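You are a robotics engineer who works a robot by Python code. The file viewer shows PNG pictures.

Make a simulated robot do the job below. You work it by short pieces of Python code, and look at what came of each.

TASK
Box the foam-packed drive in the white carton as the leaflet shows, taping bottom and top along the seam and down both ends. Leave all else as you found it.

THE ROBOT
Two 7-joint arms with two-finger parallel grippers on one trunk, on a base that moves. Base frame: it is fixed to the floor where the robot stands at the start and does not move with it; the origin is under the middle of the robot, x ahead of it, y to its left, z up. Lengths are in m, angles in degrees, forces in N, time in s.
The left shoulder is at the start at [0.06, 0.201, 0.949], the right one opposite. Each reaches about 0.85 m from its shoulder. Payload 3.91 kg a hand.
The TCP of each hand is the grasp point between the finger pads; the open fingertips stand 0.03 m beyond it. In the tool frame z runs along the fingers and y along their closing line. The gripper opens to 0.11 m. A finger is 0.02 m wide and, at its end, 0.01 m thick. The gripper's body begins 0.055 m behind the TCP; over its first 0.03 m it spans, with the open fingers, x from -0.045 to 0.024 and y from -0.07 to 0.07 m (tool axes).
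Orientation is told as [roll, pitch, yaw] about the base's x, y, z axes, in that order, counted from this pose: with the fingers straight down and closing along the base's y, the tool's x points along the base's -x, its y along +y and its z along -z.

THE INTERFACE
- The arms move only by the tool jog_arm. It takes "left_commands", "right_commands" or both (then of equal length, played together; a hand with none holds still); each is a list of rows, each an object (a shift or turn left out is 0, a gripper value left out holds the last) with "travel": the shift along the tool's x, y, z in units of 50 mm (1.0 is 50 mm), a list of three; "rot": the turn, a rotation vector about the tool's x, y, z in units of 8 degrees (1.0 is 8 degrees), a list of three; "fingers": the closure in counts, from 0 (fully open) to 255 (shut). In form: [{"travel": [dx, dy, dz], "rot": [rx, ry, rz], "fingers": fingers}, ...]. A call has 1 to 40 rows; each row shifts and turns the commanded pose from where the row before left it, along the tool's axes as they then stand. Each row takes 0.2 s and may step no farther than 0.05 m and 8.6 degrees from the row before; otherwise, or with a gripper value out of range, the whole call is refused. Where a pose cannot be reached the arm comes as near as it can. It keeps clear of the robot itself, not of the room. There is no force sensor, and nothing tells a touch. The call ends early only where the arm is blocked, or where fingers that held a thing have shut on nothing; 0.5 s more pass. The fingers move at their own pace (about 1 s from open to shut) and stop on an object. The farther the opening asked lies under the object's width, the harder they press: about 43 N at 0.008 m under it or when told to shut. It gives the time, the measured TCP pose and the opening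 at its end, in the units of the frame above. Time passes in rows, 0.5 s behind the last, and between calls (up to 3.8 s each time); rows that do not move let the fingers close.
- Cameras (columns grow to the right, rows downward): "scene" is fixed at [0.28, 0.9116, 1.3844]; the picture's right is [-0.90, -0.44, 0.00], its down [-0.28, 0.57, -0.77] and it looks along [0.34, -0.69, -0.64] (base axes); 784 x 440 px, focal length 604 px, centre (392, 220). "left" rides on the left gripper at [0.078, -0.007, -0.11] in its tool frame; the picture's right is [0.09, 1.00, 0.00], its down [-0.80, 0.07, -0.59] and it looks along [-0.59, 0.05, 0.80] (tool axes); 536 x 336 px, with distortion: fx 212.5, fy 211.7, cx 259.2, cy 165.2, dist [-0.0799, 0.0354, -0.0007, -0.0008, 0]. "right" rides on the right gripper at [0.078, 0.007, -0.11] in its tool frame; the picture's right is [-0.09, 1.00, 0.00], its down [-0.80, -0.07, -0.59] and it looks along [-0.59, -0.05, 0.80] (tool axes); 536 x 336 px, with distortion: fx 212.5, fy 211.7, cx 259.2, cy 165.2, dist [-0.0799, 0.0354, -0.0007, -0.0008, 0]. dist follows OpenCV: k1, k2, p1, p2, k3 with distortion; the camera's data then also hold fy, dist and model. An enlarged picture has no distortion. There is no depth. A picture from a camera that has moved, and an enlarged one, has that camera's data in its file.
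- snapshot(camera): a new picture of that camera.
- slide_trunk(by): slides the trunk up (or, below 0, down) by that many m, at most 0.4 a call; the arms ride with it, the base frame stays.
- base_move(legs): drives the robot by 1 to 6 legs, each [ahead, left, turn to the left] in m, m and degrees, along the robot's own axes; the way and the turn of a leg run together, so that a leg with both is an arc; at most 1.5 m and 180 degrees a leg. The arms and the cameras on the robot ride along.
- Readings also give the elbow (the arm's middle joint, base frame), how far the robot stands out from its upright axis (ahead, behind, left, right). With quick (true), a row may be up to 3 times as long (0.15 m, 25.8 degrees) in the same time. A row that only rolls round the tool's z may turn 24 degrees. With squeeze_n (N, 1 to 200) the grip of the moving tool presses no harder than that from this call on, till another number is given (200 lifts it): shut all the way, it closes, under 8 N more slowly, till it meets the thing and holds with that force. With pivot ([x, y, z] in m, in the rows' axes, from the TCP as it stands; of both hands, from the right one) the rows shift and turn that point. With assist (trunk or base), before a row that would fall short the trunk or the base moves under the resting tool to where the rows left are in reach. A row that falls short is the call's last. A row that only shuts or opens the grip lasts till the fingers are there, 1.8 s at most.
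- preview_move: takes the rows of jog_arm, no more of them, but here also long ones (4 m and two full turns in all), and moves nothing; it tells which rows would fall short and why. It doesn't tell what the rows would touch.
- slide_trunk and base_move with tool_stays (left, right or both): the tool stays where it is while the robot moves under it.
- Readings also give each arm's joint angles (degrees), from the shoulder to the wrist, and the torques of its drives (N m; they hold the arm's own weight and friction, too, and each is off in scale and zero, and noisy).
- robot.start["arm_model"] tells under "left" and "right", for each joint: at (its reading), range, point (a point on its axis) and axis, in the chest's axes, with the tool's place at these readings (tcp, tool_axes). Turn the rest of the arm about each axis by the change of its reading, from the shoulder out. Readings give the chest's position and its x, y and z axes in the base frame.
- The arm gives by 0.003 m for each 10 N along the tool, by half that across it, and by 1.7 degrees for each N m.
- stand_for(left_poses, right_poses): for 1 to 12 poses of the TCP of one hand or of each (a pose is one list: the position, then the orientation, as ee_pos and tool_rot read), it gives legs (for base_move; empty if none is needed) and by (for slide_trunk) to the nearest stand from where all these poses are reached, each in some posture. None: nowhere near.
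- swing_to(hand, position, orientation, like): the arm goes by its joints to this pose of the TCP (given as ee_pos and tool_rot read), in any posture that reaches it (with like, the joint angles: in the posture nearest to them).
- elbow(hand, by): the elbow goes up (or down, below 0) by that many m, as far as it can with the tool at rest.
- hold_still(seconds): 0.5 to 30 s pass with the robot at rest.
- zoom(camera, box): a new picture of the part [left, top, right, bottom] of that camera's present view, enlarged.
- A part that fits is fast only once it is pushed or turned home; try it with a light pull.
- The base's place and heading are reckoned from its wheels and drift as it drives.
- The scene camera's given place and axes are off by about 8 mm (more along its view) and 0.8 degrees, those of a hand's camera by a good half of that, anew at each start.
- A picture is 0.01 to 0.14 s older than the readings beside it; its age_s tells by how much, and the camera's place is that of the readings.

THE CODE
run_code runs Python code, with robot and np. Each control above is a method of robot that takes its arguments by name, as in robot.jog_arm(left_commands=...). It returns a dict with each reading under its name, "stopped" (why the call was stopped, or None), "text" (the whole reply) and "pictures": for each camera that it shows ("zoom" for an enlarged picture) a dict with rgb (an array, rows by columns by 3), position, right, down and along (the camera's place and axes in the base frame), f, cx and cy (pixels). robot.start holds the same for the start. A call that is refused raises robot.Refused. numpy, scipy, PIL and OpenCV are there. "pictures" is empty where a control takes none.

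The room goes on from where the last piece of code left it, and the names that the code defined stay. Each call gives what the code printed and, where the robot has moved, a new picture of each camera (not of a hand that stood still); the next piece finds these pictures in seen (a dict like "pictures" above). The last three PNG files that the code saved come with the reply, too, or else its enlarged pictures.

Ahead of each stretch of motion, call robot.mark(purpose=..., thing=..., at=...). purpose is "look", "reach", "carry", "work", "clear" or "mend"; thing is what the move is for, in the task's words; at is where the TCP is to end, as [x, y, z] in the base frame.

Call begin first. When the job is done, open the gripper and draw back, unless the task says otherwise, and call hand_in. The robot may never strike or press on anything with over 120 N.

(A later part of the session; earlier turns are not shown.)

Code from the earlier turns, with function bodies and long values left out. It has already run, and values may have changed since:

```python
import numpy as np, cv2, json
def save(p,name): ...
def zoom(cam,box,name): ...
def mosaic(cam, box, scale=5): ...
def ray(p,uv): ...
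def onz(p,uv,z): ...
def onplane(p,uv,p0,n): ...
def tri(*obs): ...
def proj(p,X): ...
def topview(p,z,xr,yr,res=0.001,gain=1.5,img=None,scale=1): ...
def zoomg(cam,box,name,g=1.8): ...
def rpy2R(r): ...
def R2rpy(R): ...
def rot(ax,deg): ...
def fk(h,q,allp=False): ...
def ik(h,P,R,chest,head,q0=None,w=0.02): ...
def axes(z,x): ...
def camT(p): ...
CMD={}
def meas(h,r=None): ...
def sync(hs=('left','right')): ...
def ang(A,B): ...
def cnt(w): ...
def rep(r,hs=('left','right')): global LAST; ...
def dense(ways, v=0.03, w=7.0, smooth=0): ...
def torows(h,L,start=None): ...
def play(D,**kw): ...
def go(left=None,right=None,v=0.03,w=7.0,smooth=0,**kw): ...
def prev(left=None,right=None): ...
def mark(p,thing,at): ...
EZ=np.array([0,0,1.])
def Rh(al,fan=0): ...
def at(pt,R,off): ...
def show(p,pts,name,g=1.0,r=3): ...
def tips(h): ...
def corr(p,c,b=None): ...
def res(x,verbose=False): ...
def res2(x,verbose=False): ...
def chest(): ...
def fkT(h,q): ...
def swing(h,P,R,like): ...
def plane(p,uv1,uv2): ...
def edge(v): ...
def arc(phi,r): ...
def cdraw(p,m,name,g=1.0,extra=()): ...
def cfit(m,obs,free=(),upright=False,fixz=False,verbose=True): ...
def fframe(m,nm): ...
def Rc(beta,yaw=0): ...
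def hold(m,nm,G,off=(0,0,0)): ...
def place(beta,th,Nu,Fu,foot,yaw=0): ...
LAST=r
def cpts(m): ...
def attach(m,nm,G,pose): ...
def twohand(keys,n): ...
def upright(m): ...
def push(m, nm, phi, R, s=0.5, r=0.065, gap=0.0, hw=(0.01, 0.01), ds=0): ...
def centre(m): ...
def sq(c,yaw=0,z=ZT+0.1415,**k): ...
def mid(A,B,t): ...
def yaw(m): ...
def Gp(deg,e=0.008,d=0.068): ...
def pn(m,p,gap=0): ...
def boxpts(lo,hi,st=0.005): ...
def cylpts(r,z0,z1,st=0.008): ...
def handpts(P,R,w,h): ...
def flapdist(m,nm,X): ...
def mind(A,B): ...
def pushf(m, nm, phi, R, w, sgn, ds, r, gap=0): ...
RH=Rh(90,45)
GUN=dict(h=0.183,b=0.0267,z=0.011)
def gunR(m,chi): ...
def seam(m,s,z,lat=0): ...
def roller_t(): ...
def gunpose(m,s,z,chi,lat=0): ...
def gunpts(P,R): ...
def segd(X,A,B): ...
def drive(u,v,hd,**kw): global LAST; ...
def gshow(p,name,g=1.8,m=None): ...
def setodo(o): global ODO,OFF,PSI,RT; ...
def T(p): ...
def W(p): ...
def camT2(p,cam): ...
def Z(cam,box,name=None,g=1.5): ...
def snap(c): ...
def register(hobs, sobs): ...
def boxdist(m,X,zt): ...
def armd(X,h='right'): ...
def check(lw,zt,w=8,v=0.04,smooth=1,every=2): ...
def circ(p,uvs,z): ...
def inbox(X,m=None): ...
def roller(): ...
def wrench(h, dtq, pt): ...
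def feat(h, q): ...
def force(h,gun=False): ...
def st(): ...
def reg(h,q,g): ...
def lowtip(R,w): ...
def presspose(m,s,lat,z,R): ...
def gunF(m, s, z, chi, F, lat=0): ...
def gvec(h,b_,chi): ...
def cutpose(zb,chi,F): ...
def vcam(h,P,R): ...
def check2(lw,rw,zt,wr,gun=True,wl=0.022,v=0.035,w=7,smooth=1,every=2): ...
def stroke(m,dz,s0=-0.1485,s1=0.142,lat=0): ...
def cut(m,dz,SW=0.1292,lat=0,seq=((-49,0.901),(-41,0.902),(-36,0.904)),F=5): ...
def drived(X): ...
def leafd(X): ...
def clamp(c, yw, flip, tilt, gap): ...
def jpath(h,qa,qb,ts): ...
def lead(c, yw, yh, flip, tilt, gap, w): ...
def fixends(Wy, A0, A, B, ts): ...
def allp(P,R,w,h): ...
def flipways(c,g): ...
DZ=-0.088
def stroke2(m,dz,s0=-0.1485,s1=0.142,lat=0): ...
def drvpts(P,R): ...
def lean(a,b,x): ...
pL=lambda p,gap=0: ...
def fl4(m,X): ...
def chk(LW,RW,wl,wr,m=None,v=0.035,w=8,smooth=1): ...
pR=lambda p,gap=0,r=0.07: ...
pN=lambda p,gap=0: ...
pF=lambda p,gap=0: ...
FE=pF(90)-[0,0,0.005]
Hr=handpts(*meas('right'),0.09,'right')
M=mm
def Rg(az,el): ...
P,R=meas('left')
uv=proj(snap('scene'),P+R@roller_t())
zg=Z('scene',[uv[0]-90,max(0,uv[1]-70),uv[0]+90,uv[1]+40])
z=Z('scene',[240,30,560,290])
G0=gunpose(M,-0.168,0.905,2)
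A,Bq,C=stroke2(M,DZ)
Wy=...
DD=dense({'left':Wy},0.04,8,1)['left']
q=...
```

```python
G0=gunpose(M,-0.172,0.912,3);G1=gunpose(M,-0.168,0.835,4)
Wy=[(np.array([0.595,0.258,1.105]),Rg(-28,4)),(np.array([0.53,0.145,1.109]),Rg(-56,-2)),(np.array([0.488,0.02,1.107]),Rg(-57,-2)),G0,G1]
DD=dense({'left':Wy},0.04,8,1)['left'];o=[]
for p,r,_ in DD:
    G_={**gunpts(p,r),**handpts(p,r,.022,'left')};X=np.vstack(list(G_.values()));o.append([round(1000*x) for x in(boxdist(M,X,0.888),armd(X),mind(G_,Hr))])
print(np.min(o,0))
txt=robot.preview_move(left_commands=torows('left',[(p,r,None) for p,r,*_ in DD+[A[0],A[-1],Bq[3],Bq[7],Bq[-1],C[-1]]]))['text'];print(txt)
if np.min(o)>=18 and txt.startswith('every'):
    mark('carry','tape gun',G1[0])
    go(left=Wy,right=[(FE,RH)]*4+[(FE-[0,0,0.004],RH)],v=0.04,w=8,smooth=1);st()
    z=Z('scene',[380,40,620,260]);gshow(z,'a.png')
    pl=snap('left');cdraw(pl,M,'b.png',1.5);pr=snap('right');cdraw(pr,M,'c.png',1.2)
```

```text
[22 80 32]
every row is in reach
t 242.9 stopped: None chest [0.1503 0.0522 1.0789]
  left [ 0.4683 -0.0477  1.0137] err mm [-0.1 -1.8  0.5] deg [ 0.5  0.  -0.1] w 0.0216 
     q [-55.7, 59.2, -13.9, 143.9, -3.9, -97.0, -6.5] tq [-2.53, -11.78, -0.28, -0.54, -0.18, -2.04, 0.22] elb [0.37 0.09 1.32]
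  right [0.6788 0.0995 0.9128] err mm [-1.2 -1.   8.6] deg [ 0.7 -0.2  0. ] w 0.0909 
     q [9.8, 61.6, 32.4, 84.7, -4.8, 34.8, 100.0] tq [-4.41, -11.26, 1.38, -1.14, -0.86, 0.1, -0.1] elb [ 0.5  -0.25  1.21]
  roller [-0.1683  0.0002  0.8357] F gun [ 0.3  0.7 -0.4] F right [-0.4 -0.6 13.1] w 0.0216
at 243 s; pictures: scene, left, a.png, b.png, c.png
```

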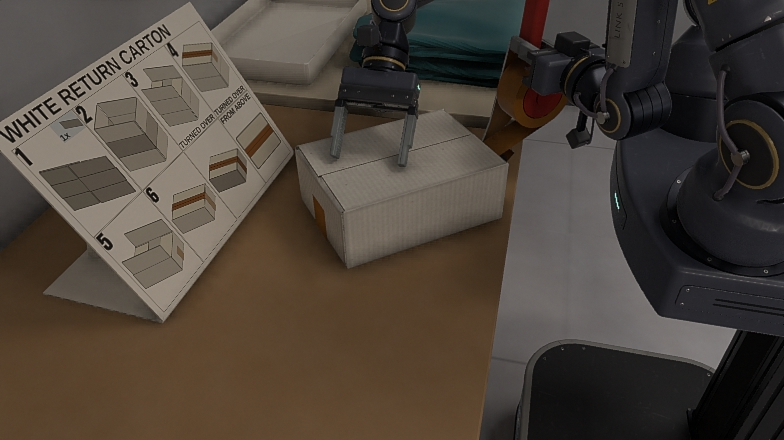

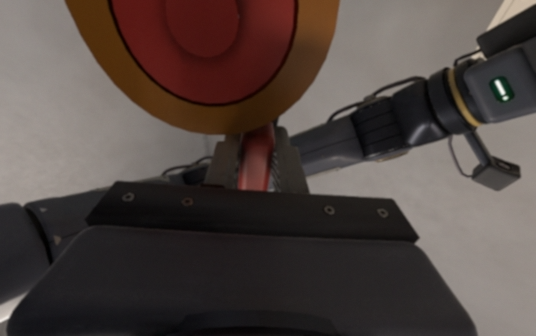

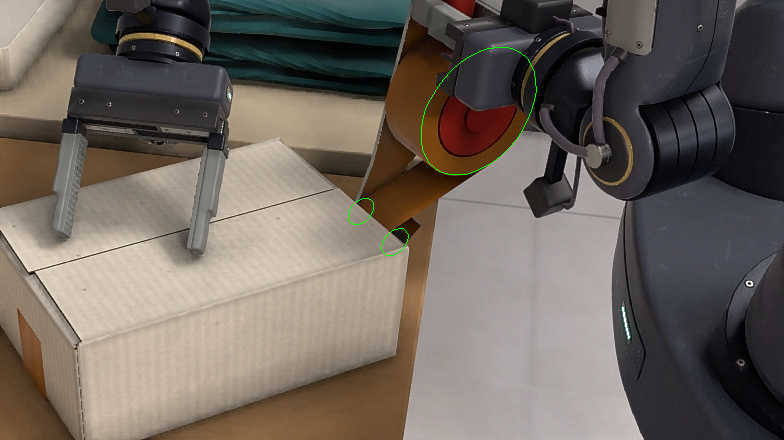

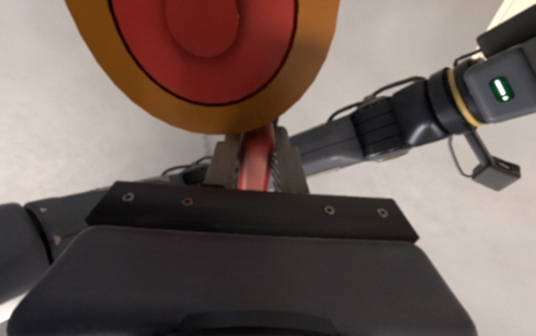

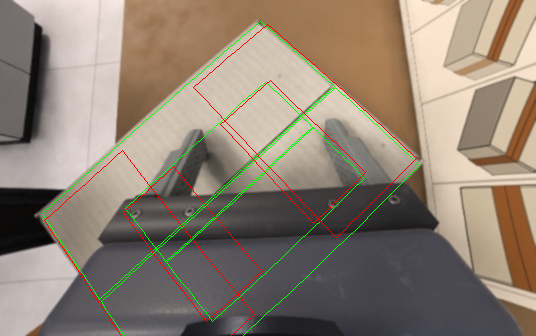

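```python
z=Z('scene',[280,95,530,280],'a.png',1.6);cdraw(z,M,'b.png',1.5)
```

```text
at 243 s; pictures: a.png, b.png
```

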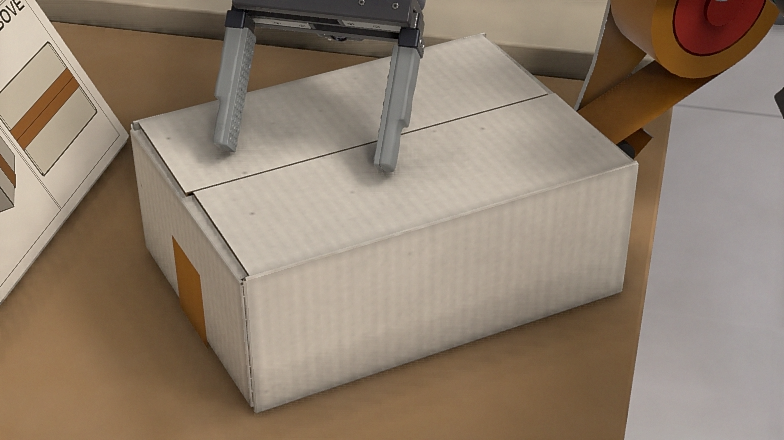

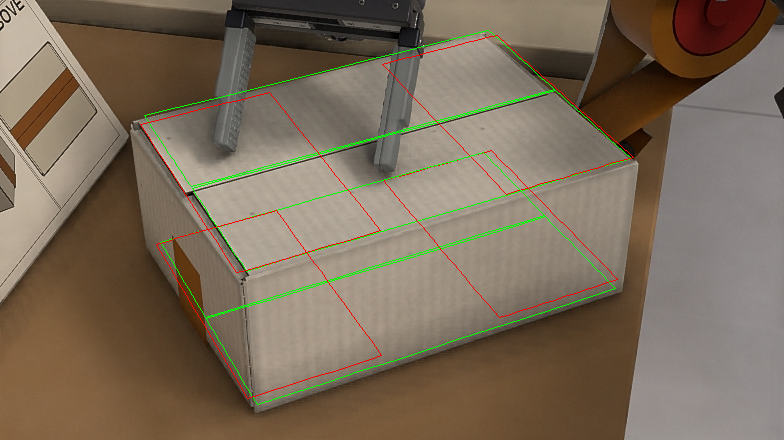

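```python
ob={'Nu0c':(245,279),'Nu1c':(637,163),'Fu3c':(135,123),'Fu2c':(484,33),'Nd0c':(255,409),'Nd1c':(622,290)}
m1=cfit(dict(M,W=0.182),[(z,ob)],upright=True,fixz=False);print(inbox(centre(m1)),yaw(m1))
m2=cfit(dict(M,W=0.182),[(z,ob)],upright=True,fixz=True);print(inbox(centre(m2)),yaw(m2))
for m in(m1,m2): print([inbox(onz(z,uv,0.885),m).round(4) for uv in((193,192),(550,94))], inbox(meas('left')[0]+meas('left')[1]@roller_t(),m))
print([inbox(x).round(4)[2] for x in tips('right')])
```

```text
res mm [-0.2  0.6 -1.2 -1.4  1.  -0.6  1.8 -1.2  0.6  2.6 -2.1  0.1]
{'P': array([0.6832, 0.2361, 0.8312]), 'R': array([[-0.7649,  0.6442, -0.    ],
       [-0.6442, -0.7649,  0.    ],
       [ 0.    ,  0.    ,  1.    ]]), 'th': 90, 'Nd': 90, 'Fd': 90, 'Ld': 90, 'Rd': 90, 'Lu': 90, 'Ru': 90, 'Nu': 90, 'Fu': 90, 'W': 0.182}
[ 0.0012 -0.0007  0.8827] -49.895285002099264
res mm [-0.6  0.7 -0.4 -1.8  0.1 -1.   2.  -2.   0.3  3.2 -1.4  0.1]
{'P': array([0.6823, 0.2397, 0.834 ]), 'R': array([[-0.7642,  0.6449, -0.    ],
       [-0.6449, -0.7642,  0.    ],
       [ 0.    ,  0.    ,  1.    ]]), 'th': 90, 'Nd': 90, 'Fd': 90, 'Ld': 90, 'Rd': 90, 'Lu': 90, 'Ru': 90, 'Nu': 90, 'Fu': 90, 'W': 0.182}
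[ 0.0028 -0.004   0.8855] -49.838680185311546
[array([ 0.1267, -0.0018,  0.885 ]), array([-0.1235, -0.0039,  0.885 ])] [-0.1695 -0.0017  0.8357]
[array([0.1251, 0.0016, 0.885 ]), array([-0.1251, -0.0008,  0.885 ])] [-0.1711  0.0013  0.8357]
[np.float64(0.8845), np.float64(0.8845), np.float64(0.8988), np.float64(0.8988), np.float64(0.8849), np.float64(0.8849), np.float64(0.8992), np.float64(0.8992)]
at 243 s; pictures: none, as the robot has not moved
```

```python
M=dict(m2);M['P']=np.r_[(m1['P'][:2]+m2['P'][:2])/2,m2['P'][2]];DZ=-0.089
n_=M['R'][:,1];t_=-M['R'][:,0]
S0=-0.1485
wp=gunF(M,S0,0.911+DZ,4,(-6,0))
mark('work','tape on the top of the carton',wp[0])
go(left=[gunpose(M,-0.156,0.911+DZ,4),(*wp,None,2)],right=[(FE-[0,0,0.006],RH)]*2);st()
z=Z('scene',[280,95,530,280]);cdraw(z,M,'b.png',1.5)
```

```text
t 243.9 stopped: None chest [0.149  0.0514 1.0786]
  left [ 0.4857 -0.0354  0.9994] err mm [-1.2 -3.4 -0.8] deg [-0.3  0.9 -0. ] w 0.0217 
     q [-53.3, 62.2, -17.7, 142.5, -7.2, -99.4, -5.0] tq [-2.01, -12.05, -1.43, -0.85, 0.87, -1.99, -0.36] elb [0.39 0.08 1.31]
  right [0.6787 0.0995 0.9125] err mm [-1.3 -1.  10.3] deg [ 0.8 -0.2 -0.1] w 0.0909 
     q [9.9, 61.6, 32.5, 84.7, -4.7, 34.8, 100.0] tq [-3.96, -9.99, 0.26, -0.76, -1.15, 0.17, -0.12] elb [ 0.5  -0.25  1.21]
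  roller [-0.147   0.001   0.8219] F gun [-3.2 -0.5  0.8] F right [-0.6 -0.6 16.2] w 0.0217
at 244 s; pictures: scene, left, b.png
```

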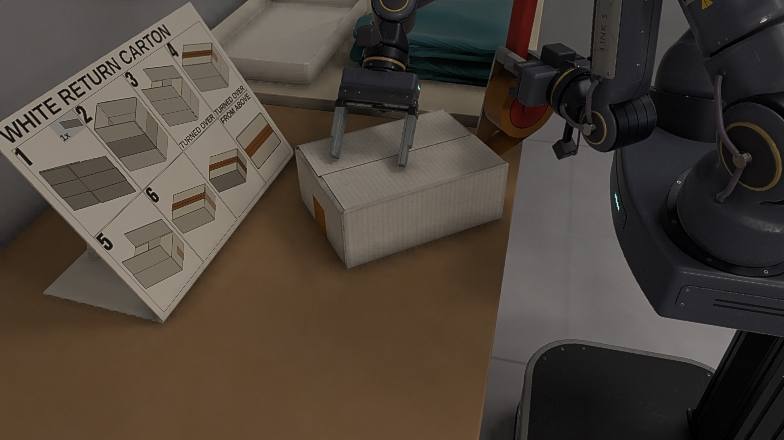

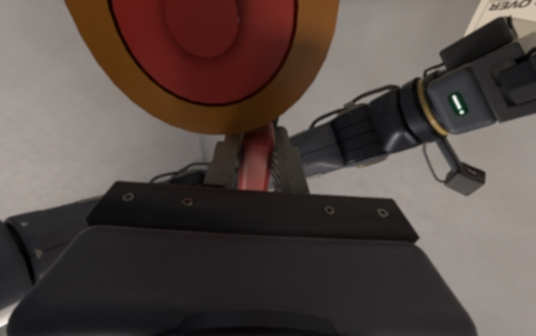

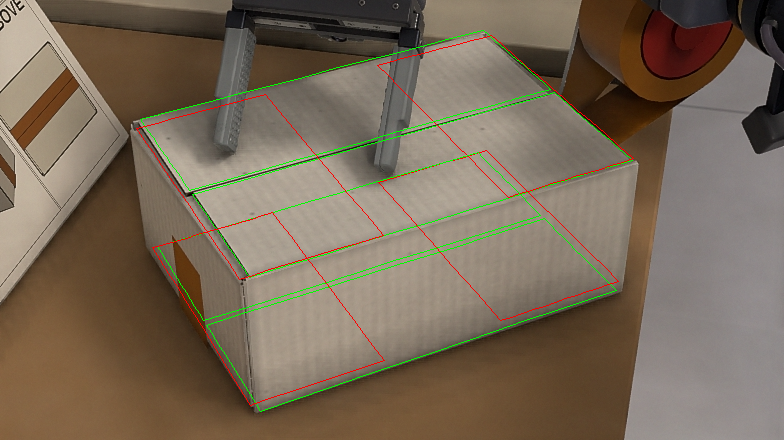

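```python
S0=-0.145;FW=6.5
go(left=[(*gunF(M,S0,0.911+DZ,4,(-FW,0)),None,2)]);st()
```

```text
t 244.6 stopped: None chest [0.1487 0.0513 1.0786]
  left [ 0.4885 -0.0336  1.001 ] err mm [-1.2 -3.9  0.8] deg [-1.   1.6 -0.2] w 0.0217 
     q [-52.7, 62.0, -18.1, 142.4, -8.3, -99.4, -4.3] tq [-1.37, -12.32, -2.85, -0.79, 1.2, -1.88, -0.65] elb [0.39 0.09 1.31]
  roller [-0.1462  0.0016  0.8229] F gun [-5.  -0.   0.9] F right [-0.3 -0.5 15.8] w 0.0217
at 245 s; pictures: scene
```

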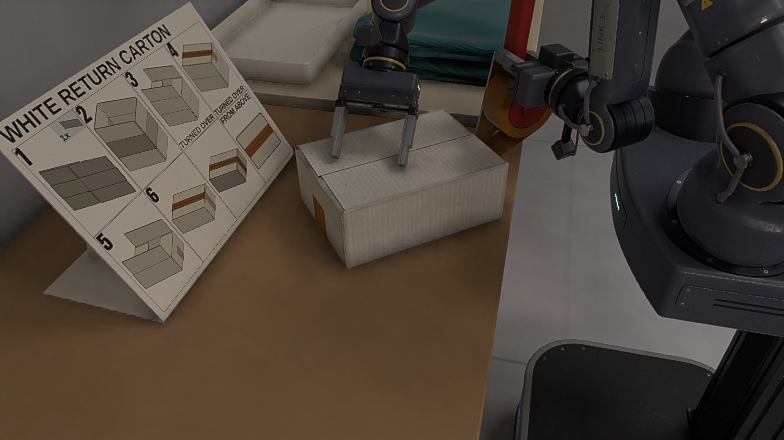

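```python
S0=-0.146;FW=8.5
A1=[(*gunF(M,S0,0.911+DZ,4,(-FW,0)),None,2)]+[gunF(M,S0,z_+DZ,4,(-FW,0)) for z_ in(0.917,0.926,0.935,0.944,0.953,0.962)]
A2=[gunF(M,S0,0.969+DZ,4,(-FW+1,0))]
for a_ in(22,45,68,90):
    t=np.radians(a_);A2.append(gunF(M,S0+0.0125-0.0125*np.cos(t)+0.003*np.sin(t),DZ+0.971+0.0145*np.sin(t),4,(-6.5*np.cos(t),6*np.sin(t))))
A2+=[gunF(M,s_,0.9853+DZ,c_,(-0.5,f_)) for s_,c_,f_ in[(-0.120,5,7),(-0.108,6,8),(-0.096,6,9),(-0.085,6,9)]]
check(A1+A2,0.886)
go(left=A1,v=0.02);st()
```

```text
[[0, 77, 88, 32], [0, 77, 85, 42], [0, 76, 80, 60], [0, 76, 78, 78], [0, 75, 79, 93], [0, 73, 75, 100], [0, 70, 67, 102], [0, 67, 47, 101], [0, 62, 33, 100]]
t 246.7 stopped: None chest [0.1485 0.0514 1.0786]
  left [ 0.4884 -0.0326  1.05  ] err mm [-1.  -2.6 -1.2] deg [-0.9  1.8 -0.4] w 0.0217 
     q [-56.5, 47.7, -19.5, 144.9, -8.5, -87.0, -4.7] tq [-1.38, -10.67, -2.85, -3.12, 1.34, -2.25, -0.86] elb [0.34 0.13 1.37]
  roller [-0.1441  0.0004  0.8722] F gun [-5.9 -0.8  0. ] F right [-1.2 -0.5 16.2] w 0.0217
at 247 s; pictures: scene, left
```

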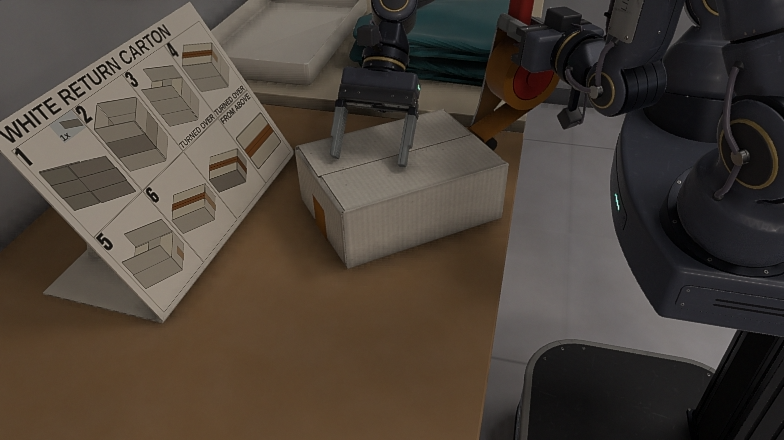

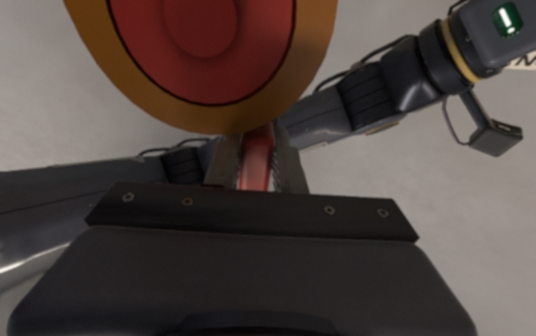

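```python
S0=-0.144
A2=[gunF(M,S0,0.970+DZ,4,(-6.8,0))]
for a_ in(22,45,68,90):
    t=np.radians(a_);A2.append(gunF(M,S0+0.0125-0.0125*np.cos(t)+0.003*np.sin(t),DZ+0.971+0.0145*np.sin(t),4,(-6*np.cos(t),6*np.sin(t))))
A2+=[gunF(M,s_,0.9853+DZ,c_,(-0.5,f_)) for s_,c_,f_ in[(-0.119,5,7),(-0.108,6,8),(-0.096,6,9),(-0.085,6,9)]]
go(left=A2,v=0.02);st()
z=Z('scene',[330,70,550,230],'a.png',1.8)
zr=Z('right',[0,120,240,336],'b.png',1.2)
```

```text
t 248.9 stopped: None chest [0.1487 0.0519 1.0789]
  left [0.5293 0.0027 1.0732] err mm [-0.1 -1.1  3.1] deg [ 0.3 -0.8 -0.2] w 0.0217 
     q [-50.4, 40.1, -28.0, 142.5, -23.4, -80.8, -2.4] tq [-1.57, -5.51, -0.52, -0.44, 0.33, -0.22, 0.44] elb [0.35 0.18 1.38]
  roller [-0.0854  0.0014  0.8969] F gun [-1.   0.8  8.4] F right [ 0.1 -1.  15.5] w 0.0217
at 249 s; pictures: scene, left, a.png, b.png
```

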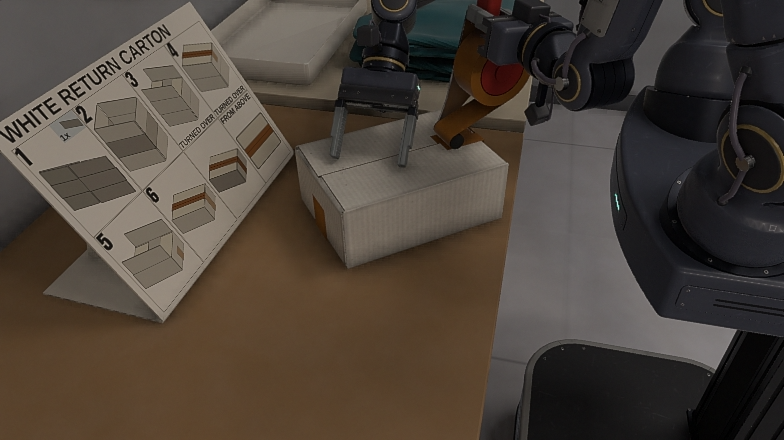

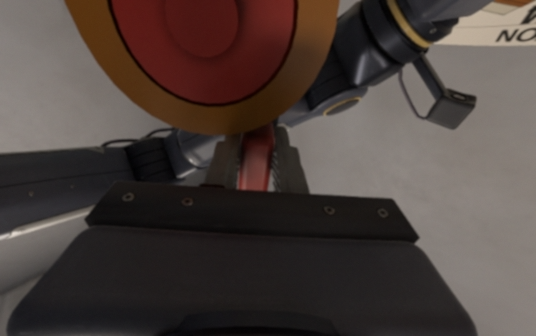

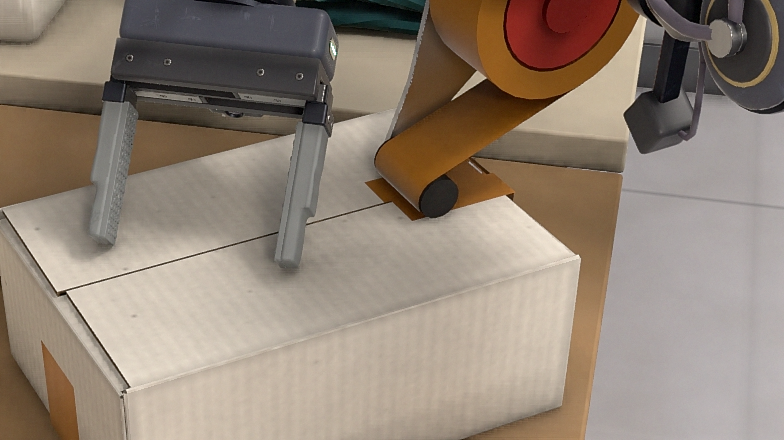

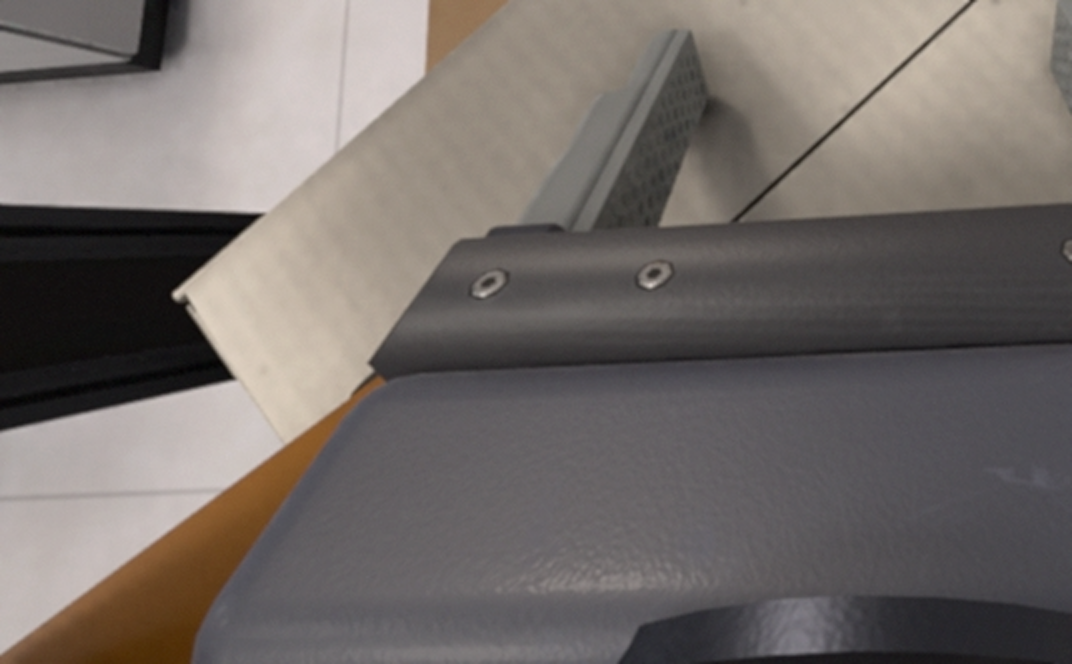

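```python
ZTOP=0.8855
RS2=rot(EZ,30)@Rh(90,42);PS=presspose(M,0,0.068,ZTOP,RS2)
Pr,Rr=CMD['right']
RW=[(Pr+[0,0,0.028]+0.008*n_,RH),(PS*0.6+Pr*0.4+[0,0,0.03]+0.01*t_,mid(RH,RS2,0.6)),(PS+[0,0,0.012],RS2),(PS-[0,0,0.010],RS2,None,2)]
G_={**gunpts(*meas('left')),**handpts(*meas('left'),.022,'left')}
d=[round(1000*mind(G_,handpts(p,r,0.09,'right'))) for p,r,_ in dense({'right':RW},0.03,7,1)['right']];print(d)
print([inbox(PS+RS2@np.array([-.01,y_,.03])).round(3) for y_ in(-.055,-.045,.045,.055)])
A,Bq,C=stroke2(M,DZ);Hs=handpts(PS,RS2,0.09,'right')
d2=[round(1000*mind({**gunpts(w_[0],w_[1]),**handpts(w_[0],w_[1],.022,'left')},Hs)) for w_ in Bq];print(d2)
if min(d)>15 and min(d2)>15:
    mark('work','white carton',PS)
    go(right=RW,smooth=1);st()
    z=Z('scene',[280,95,530,280]);cdraw(z,M,'a.png',1.5)
```

```text
[35, 43, 53, 49, 39, 33, 28, 27, 28]
[array([-0.054,  0.058,  0.885]), array([-0.044,  0.06 ,  0.885]), array([0.044, 0.076, 0.885]), array([0.054, 0.078, 0.885])]
[19, 19, 19, 20, 28, 40, 36, 36, 37, 41, 51, 64]
t 251.0 stopped: None chest [0.1493 0.0515 1.0794]
  right [0.6899 0.0196 0.912 ] err mm [-2.  -1.6  7.5] deg [ 0.1 -0.1  0.2] w 0.0909 
     q [12.2, 67.3, 34.5, 63.6, -12.7, 72.8, 77.1] tq [-6.17, -12.69, 2.25, -2.71, -0.79, -0.8, -0.13] elb [ 0.51 -0.26  1.18]
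  roller [-0.0846  0.0011  0.897 ] F gun [-0.2 -0.2  8.3] F right [-2.9 -0.  12.4] w 0.0216
at 251 s; pictures: scene, right, a.png
```

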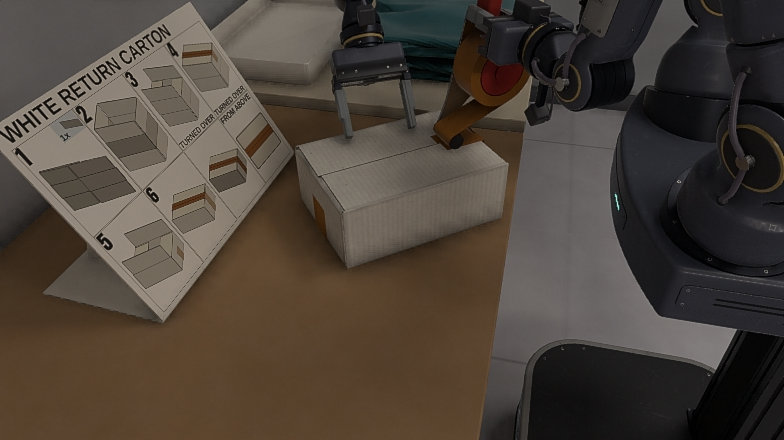

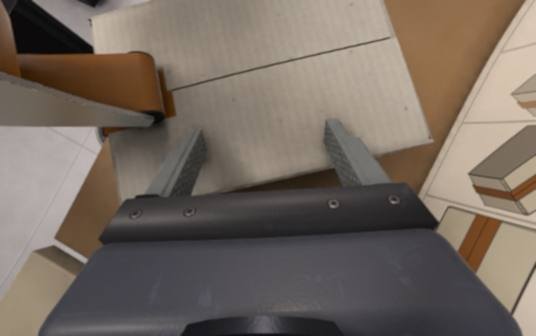

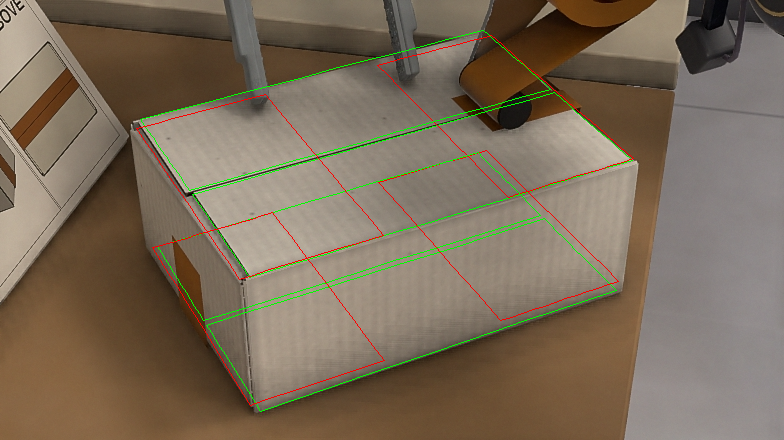

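```python
Bq=[gunF(M,s_,np.interp(s_,[-.08,.12],[.985,.9845])+DZ,np.interp(s_,[-.085,-0.03,0.118],[6,0,-52]),(-0.5,np.interp(s_,[-.08,.1],[8.5,7])),-0.0005) for s_ in np.linspace(-0.085,0.118,15)[1:]]
mark('work','tape on the top of the carton',Bq[-1][0])
go(left=Bq,right=[(PS-[0,0,0.0135],RS2)]*len(Bq),v=0.04,w=8);st()
z=Z('scene',[230,70,530,280],'a.png',1.6)
pr=snap('right');show(pr,[],'b.png',1.2)
```

```text
t 254.3 stopped: None chest [0.1503 0.0536 1.0794]
  left [0.8162 0.2473 1.0332] err mm [-1.4 -0.4  1.6] deg [-0.5  0.7  0. ] w 0.0216 
     q [-0.5, 55.2, -31.1, 79.4, -68.9, -78.4, 94.0] tq [-5.82, -14.77, -0.89, -4.48, 0.45, -0.34, -0.4] elb [0.49 0.32 1.26]
  right [0.69   0.0195 0.9117] err mm [-1.9 -1.8 10.7] deg [0.2 0.  0.3] w 0.0909 
     q [12.4, 67.3, 34.5, 63.6, -12.5, 72.9, 76.9] tq [-5.34, -9.74, 0.26, -1.62, -1.83, -1.05, -0.13] elb [ 0.51 -0.25  1.18]
  roller [ 0.1175 -0.0013  0.8943] F gun [-0.3  0.2  6.4] F right [-3.   0.6 19.7] w 0.0216
at 254 s; pictures: scene, left, a.png, b.png
```

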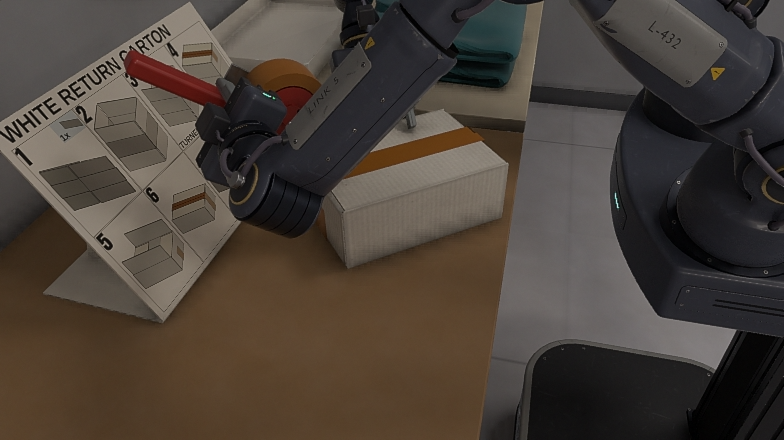

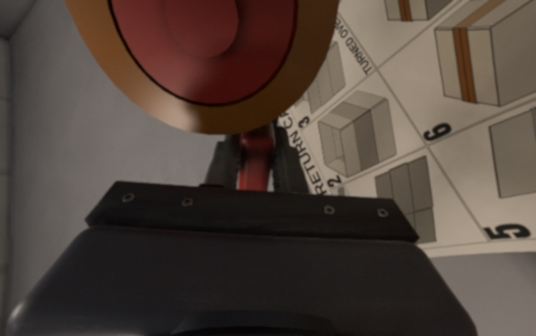

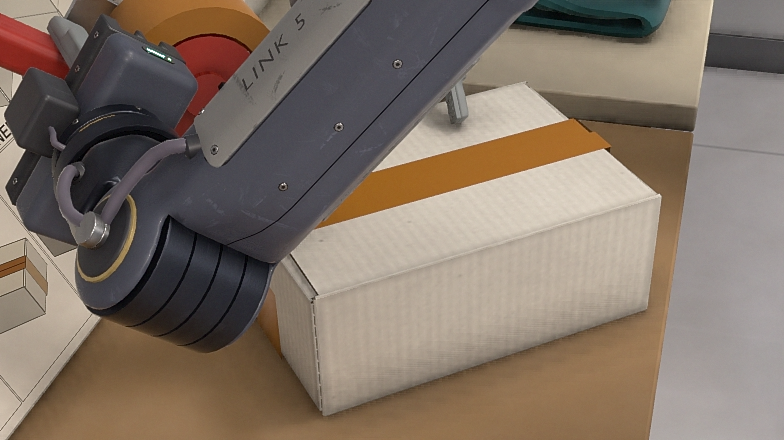

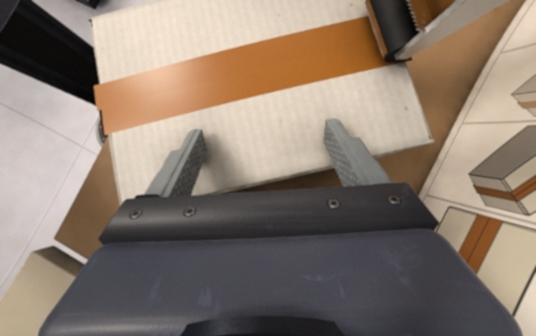

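```python
S1=0.1435
A,_,C=stroke2(M,DZ-0.001,s1=S1)
print(min(leafd(np.vstack(list({**gunpts(w_[0],w_[1]),**handpts(w_[0],w_[1],.022,'left')}.values()))) for w_ in C))
go(left=C[:6],v=0.02);st()
zr=Z('right',[300,0,536,150],'a.png',1.3)
```

```text
0.0444891175333073
t 255.8 stopped: None chest [0.1509 0.0542 1.0795]
  left [0.8467 0.273  0.9923] err mm [ 0.4  1.9 -0.4] deg [ 1.2 -1.3  0.6] w 0.0217 
     q [5.0, 63.6, -30.7, 67.9, -68.1, -79.5, 103.1] tq [-8.81, -18.04, 1.74, -4.06, 0.75, -2.41, 0.99] elb [0.51 0.33 1.21]
  roller [ 0.1426 -0.      0.868 ] F gun [5.2 0.6 0.1] F right [-4.9  0.8 20.7] w 0.0217
at 256 s; pictures: scene, left, a.png
```

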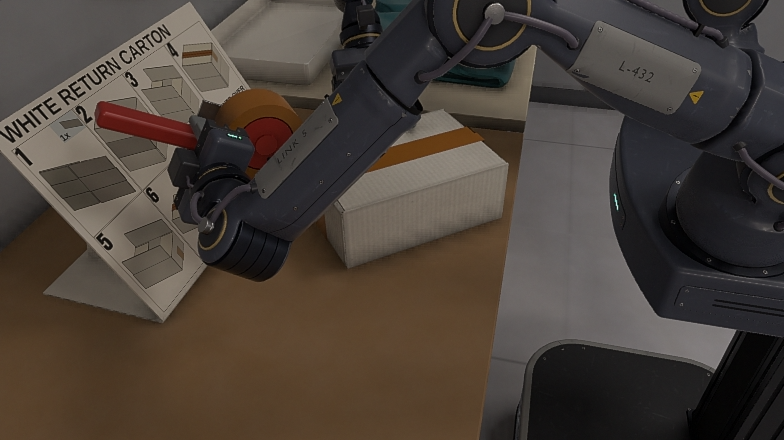

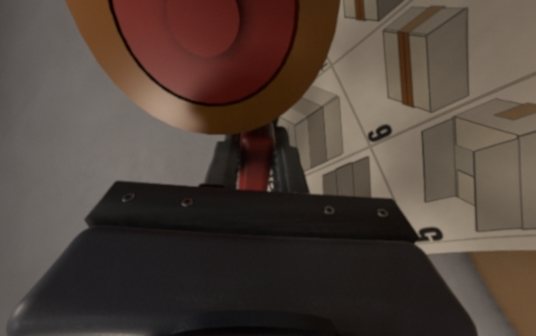

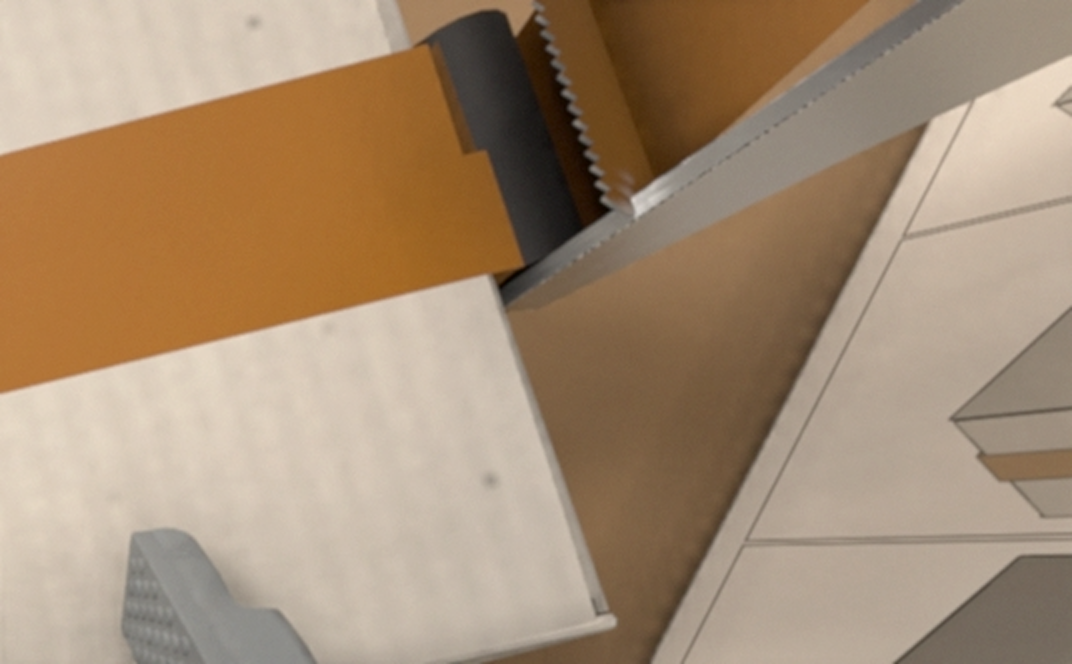

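```python
S1=0.1418
Cw=[gunF(M,S1,z_+DZ,-58,(7.5,0)) for z_ in(0.956,0.948,0.939,0.930,0.921,0.912,0.902)]
go(left=Cw,v=0.02);st()
zr=Z('right',[300,0,536,150],'a.png',1.3)
z=Z('scene',[230,130,400,260],'b.png',1.8)
```

```text
t 257.6 stopped: None chest [0.1508 0.0542 1.0796]
  left [0.8454 0.273  0.937 ] err mm [ 0.6  3.  -0.7] deg [ 1.5 -1.3  0.6] w 0.0216 
     q [8.1, 70.2, -29.2, 64.4, -67.1, -80.2, 99.3] tq [-9.16, -17.0, 1.98, -3.64, 0.26, -2.53, 1.18] elb [0.52 0.34 1.17]
  roller [ 0.1418 -0.0015  0.8124] F gun [6.8 0.5 0.5] F right [-4.8  0.7 20.5] w 0.0216
at 258 s; pictures: scene, left, a.png, b.png
```

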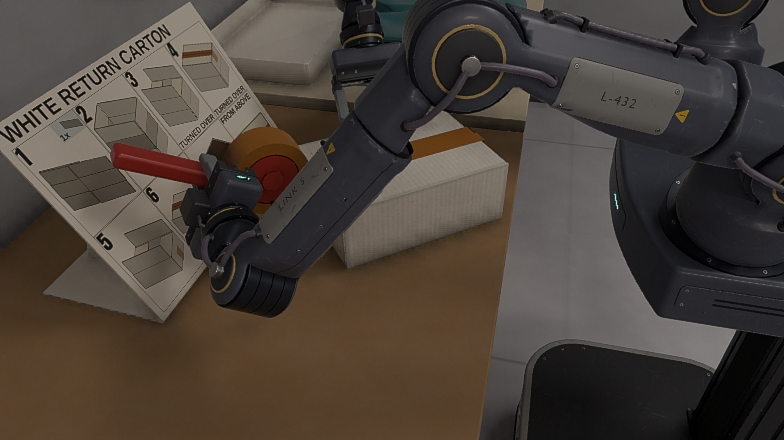

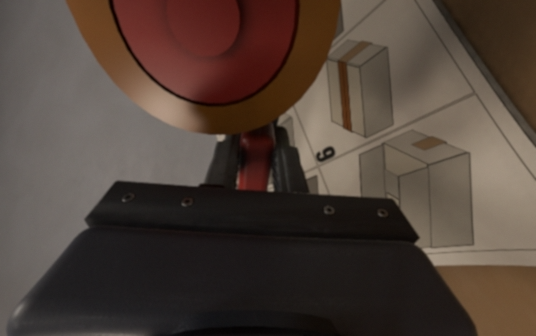

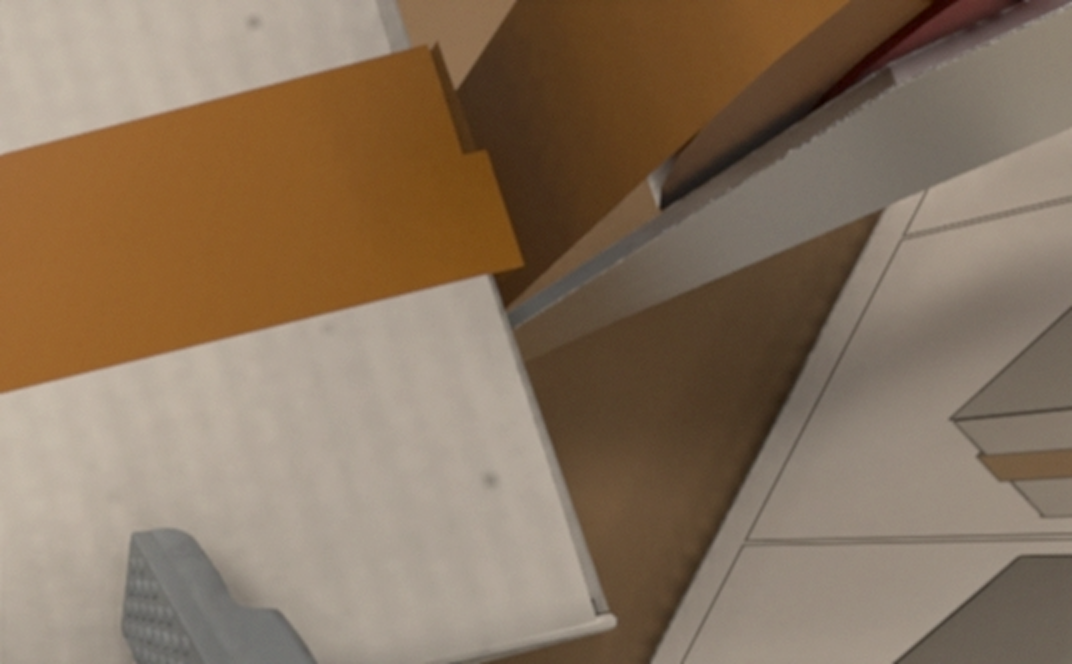

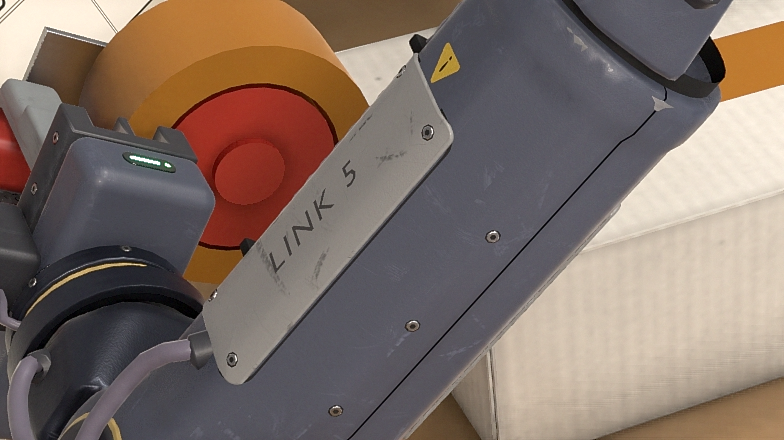

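```python
Ct=cut(M,DZ,seq=((-38,0.913),(-30,0.916)),F=4.5)
mark('work','tape on the top of the carton',Ct[-1][0])
go(left=Ct);st()
zr=Z('right',[300,0,536,150],'a.png',1.3)
```

```text
t 259.1 stopped: None chest [0.1507 0.0541 1.0793]
  left [0.7932 0.2306 1.0026] err mm [1.4 5.4 1.8] deg [ 1.4 -1.7  0.7] w 0.0217 
     q [-3.1, 57.4, -33.5, 86.4, -64.0, -81.7, 64.9] tq [-8.46, -13.07, 2.54, -1.91, -0.55, -2.44, 1.16] elb [0.49 0.3  1.26]
  roller [ 0.1508 -0.0023  0.8283] F gun [ 6.9 -1.5  4.1] F right [-5.1  0.7 20.5] w 0.0217
at 259 s; pictures: scene, left, a.png
```

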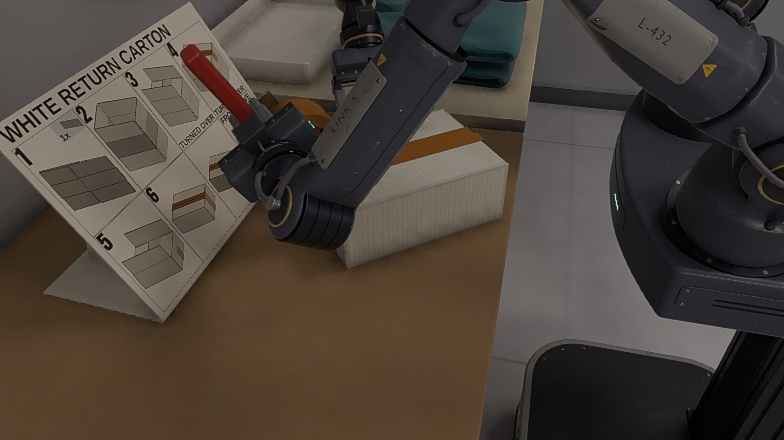

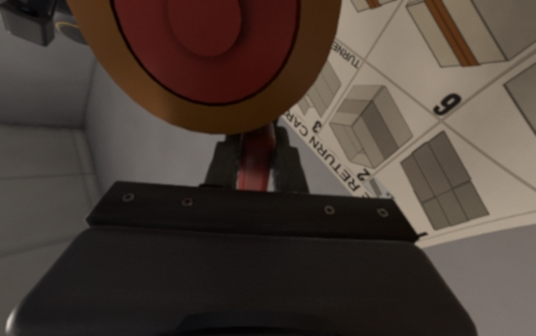

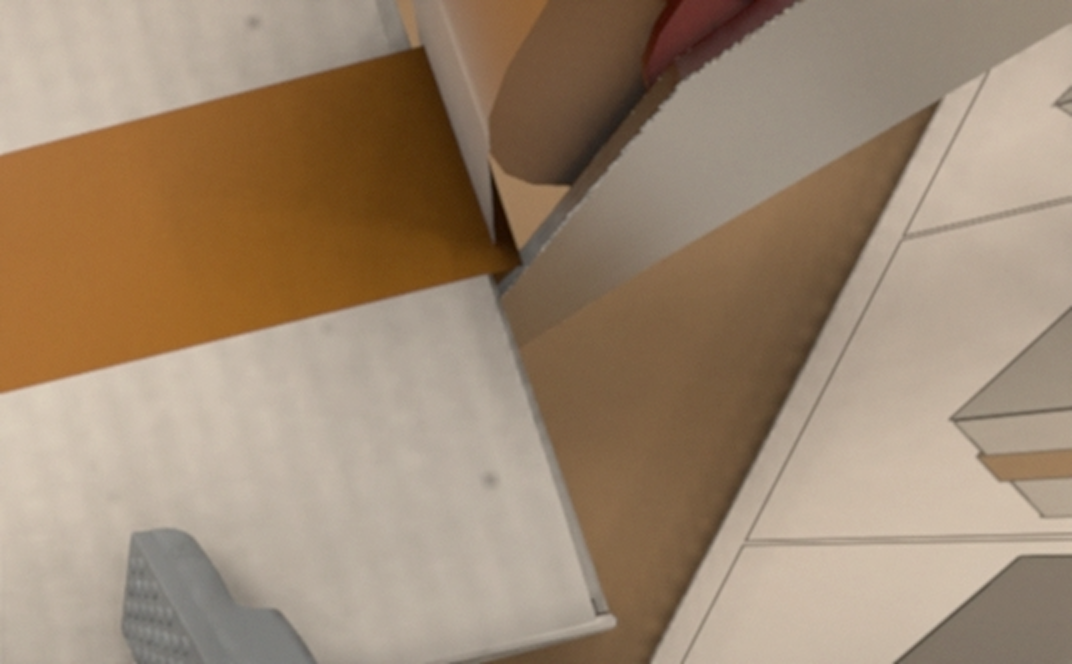

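```python
Bk=[gunpose(M,0.156,0.92+DZ,-33),gunpose(M,0.168,0.95+DZ,-34)]
mark('clear','tape gun',Bk[-1][0])
go(left=Bk,v=0.02);st()
zr=Z('right',[330,0,490,110],'a.png',1.8)
z=Z('scene',[250,110,420,260],'b.png',1.8)
zl=Z('left',[150,0,450,150],'c.png',1.8)
```

```text
t 260.5 stopped: None chest [0.1499 0.0524 1.079 ]
  left [0.8181 0.2469 1.0315] err mm [-0.8 -1.1  1.4] deg [ 0.2  0.1 -0. ] w 0.0217 
     q [-1.7, 56.2, -33.6, 79.2, -67.3, -79.7, 76.7] tq [-6.12, -17.16, 0.46, -5.46, 1.49, -1.64, 0.39] elb [0.49 0.31 1.26]
  roller [ 0.167  -0.0003  0.8623] F gun [0.4 0.1 0.2] F right [-3.9  0.3 20.2] w 0.0217
at 260 s; pictures: scene, left, a.png, b.png, c.png
```

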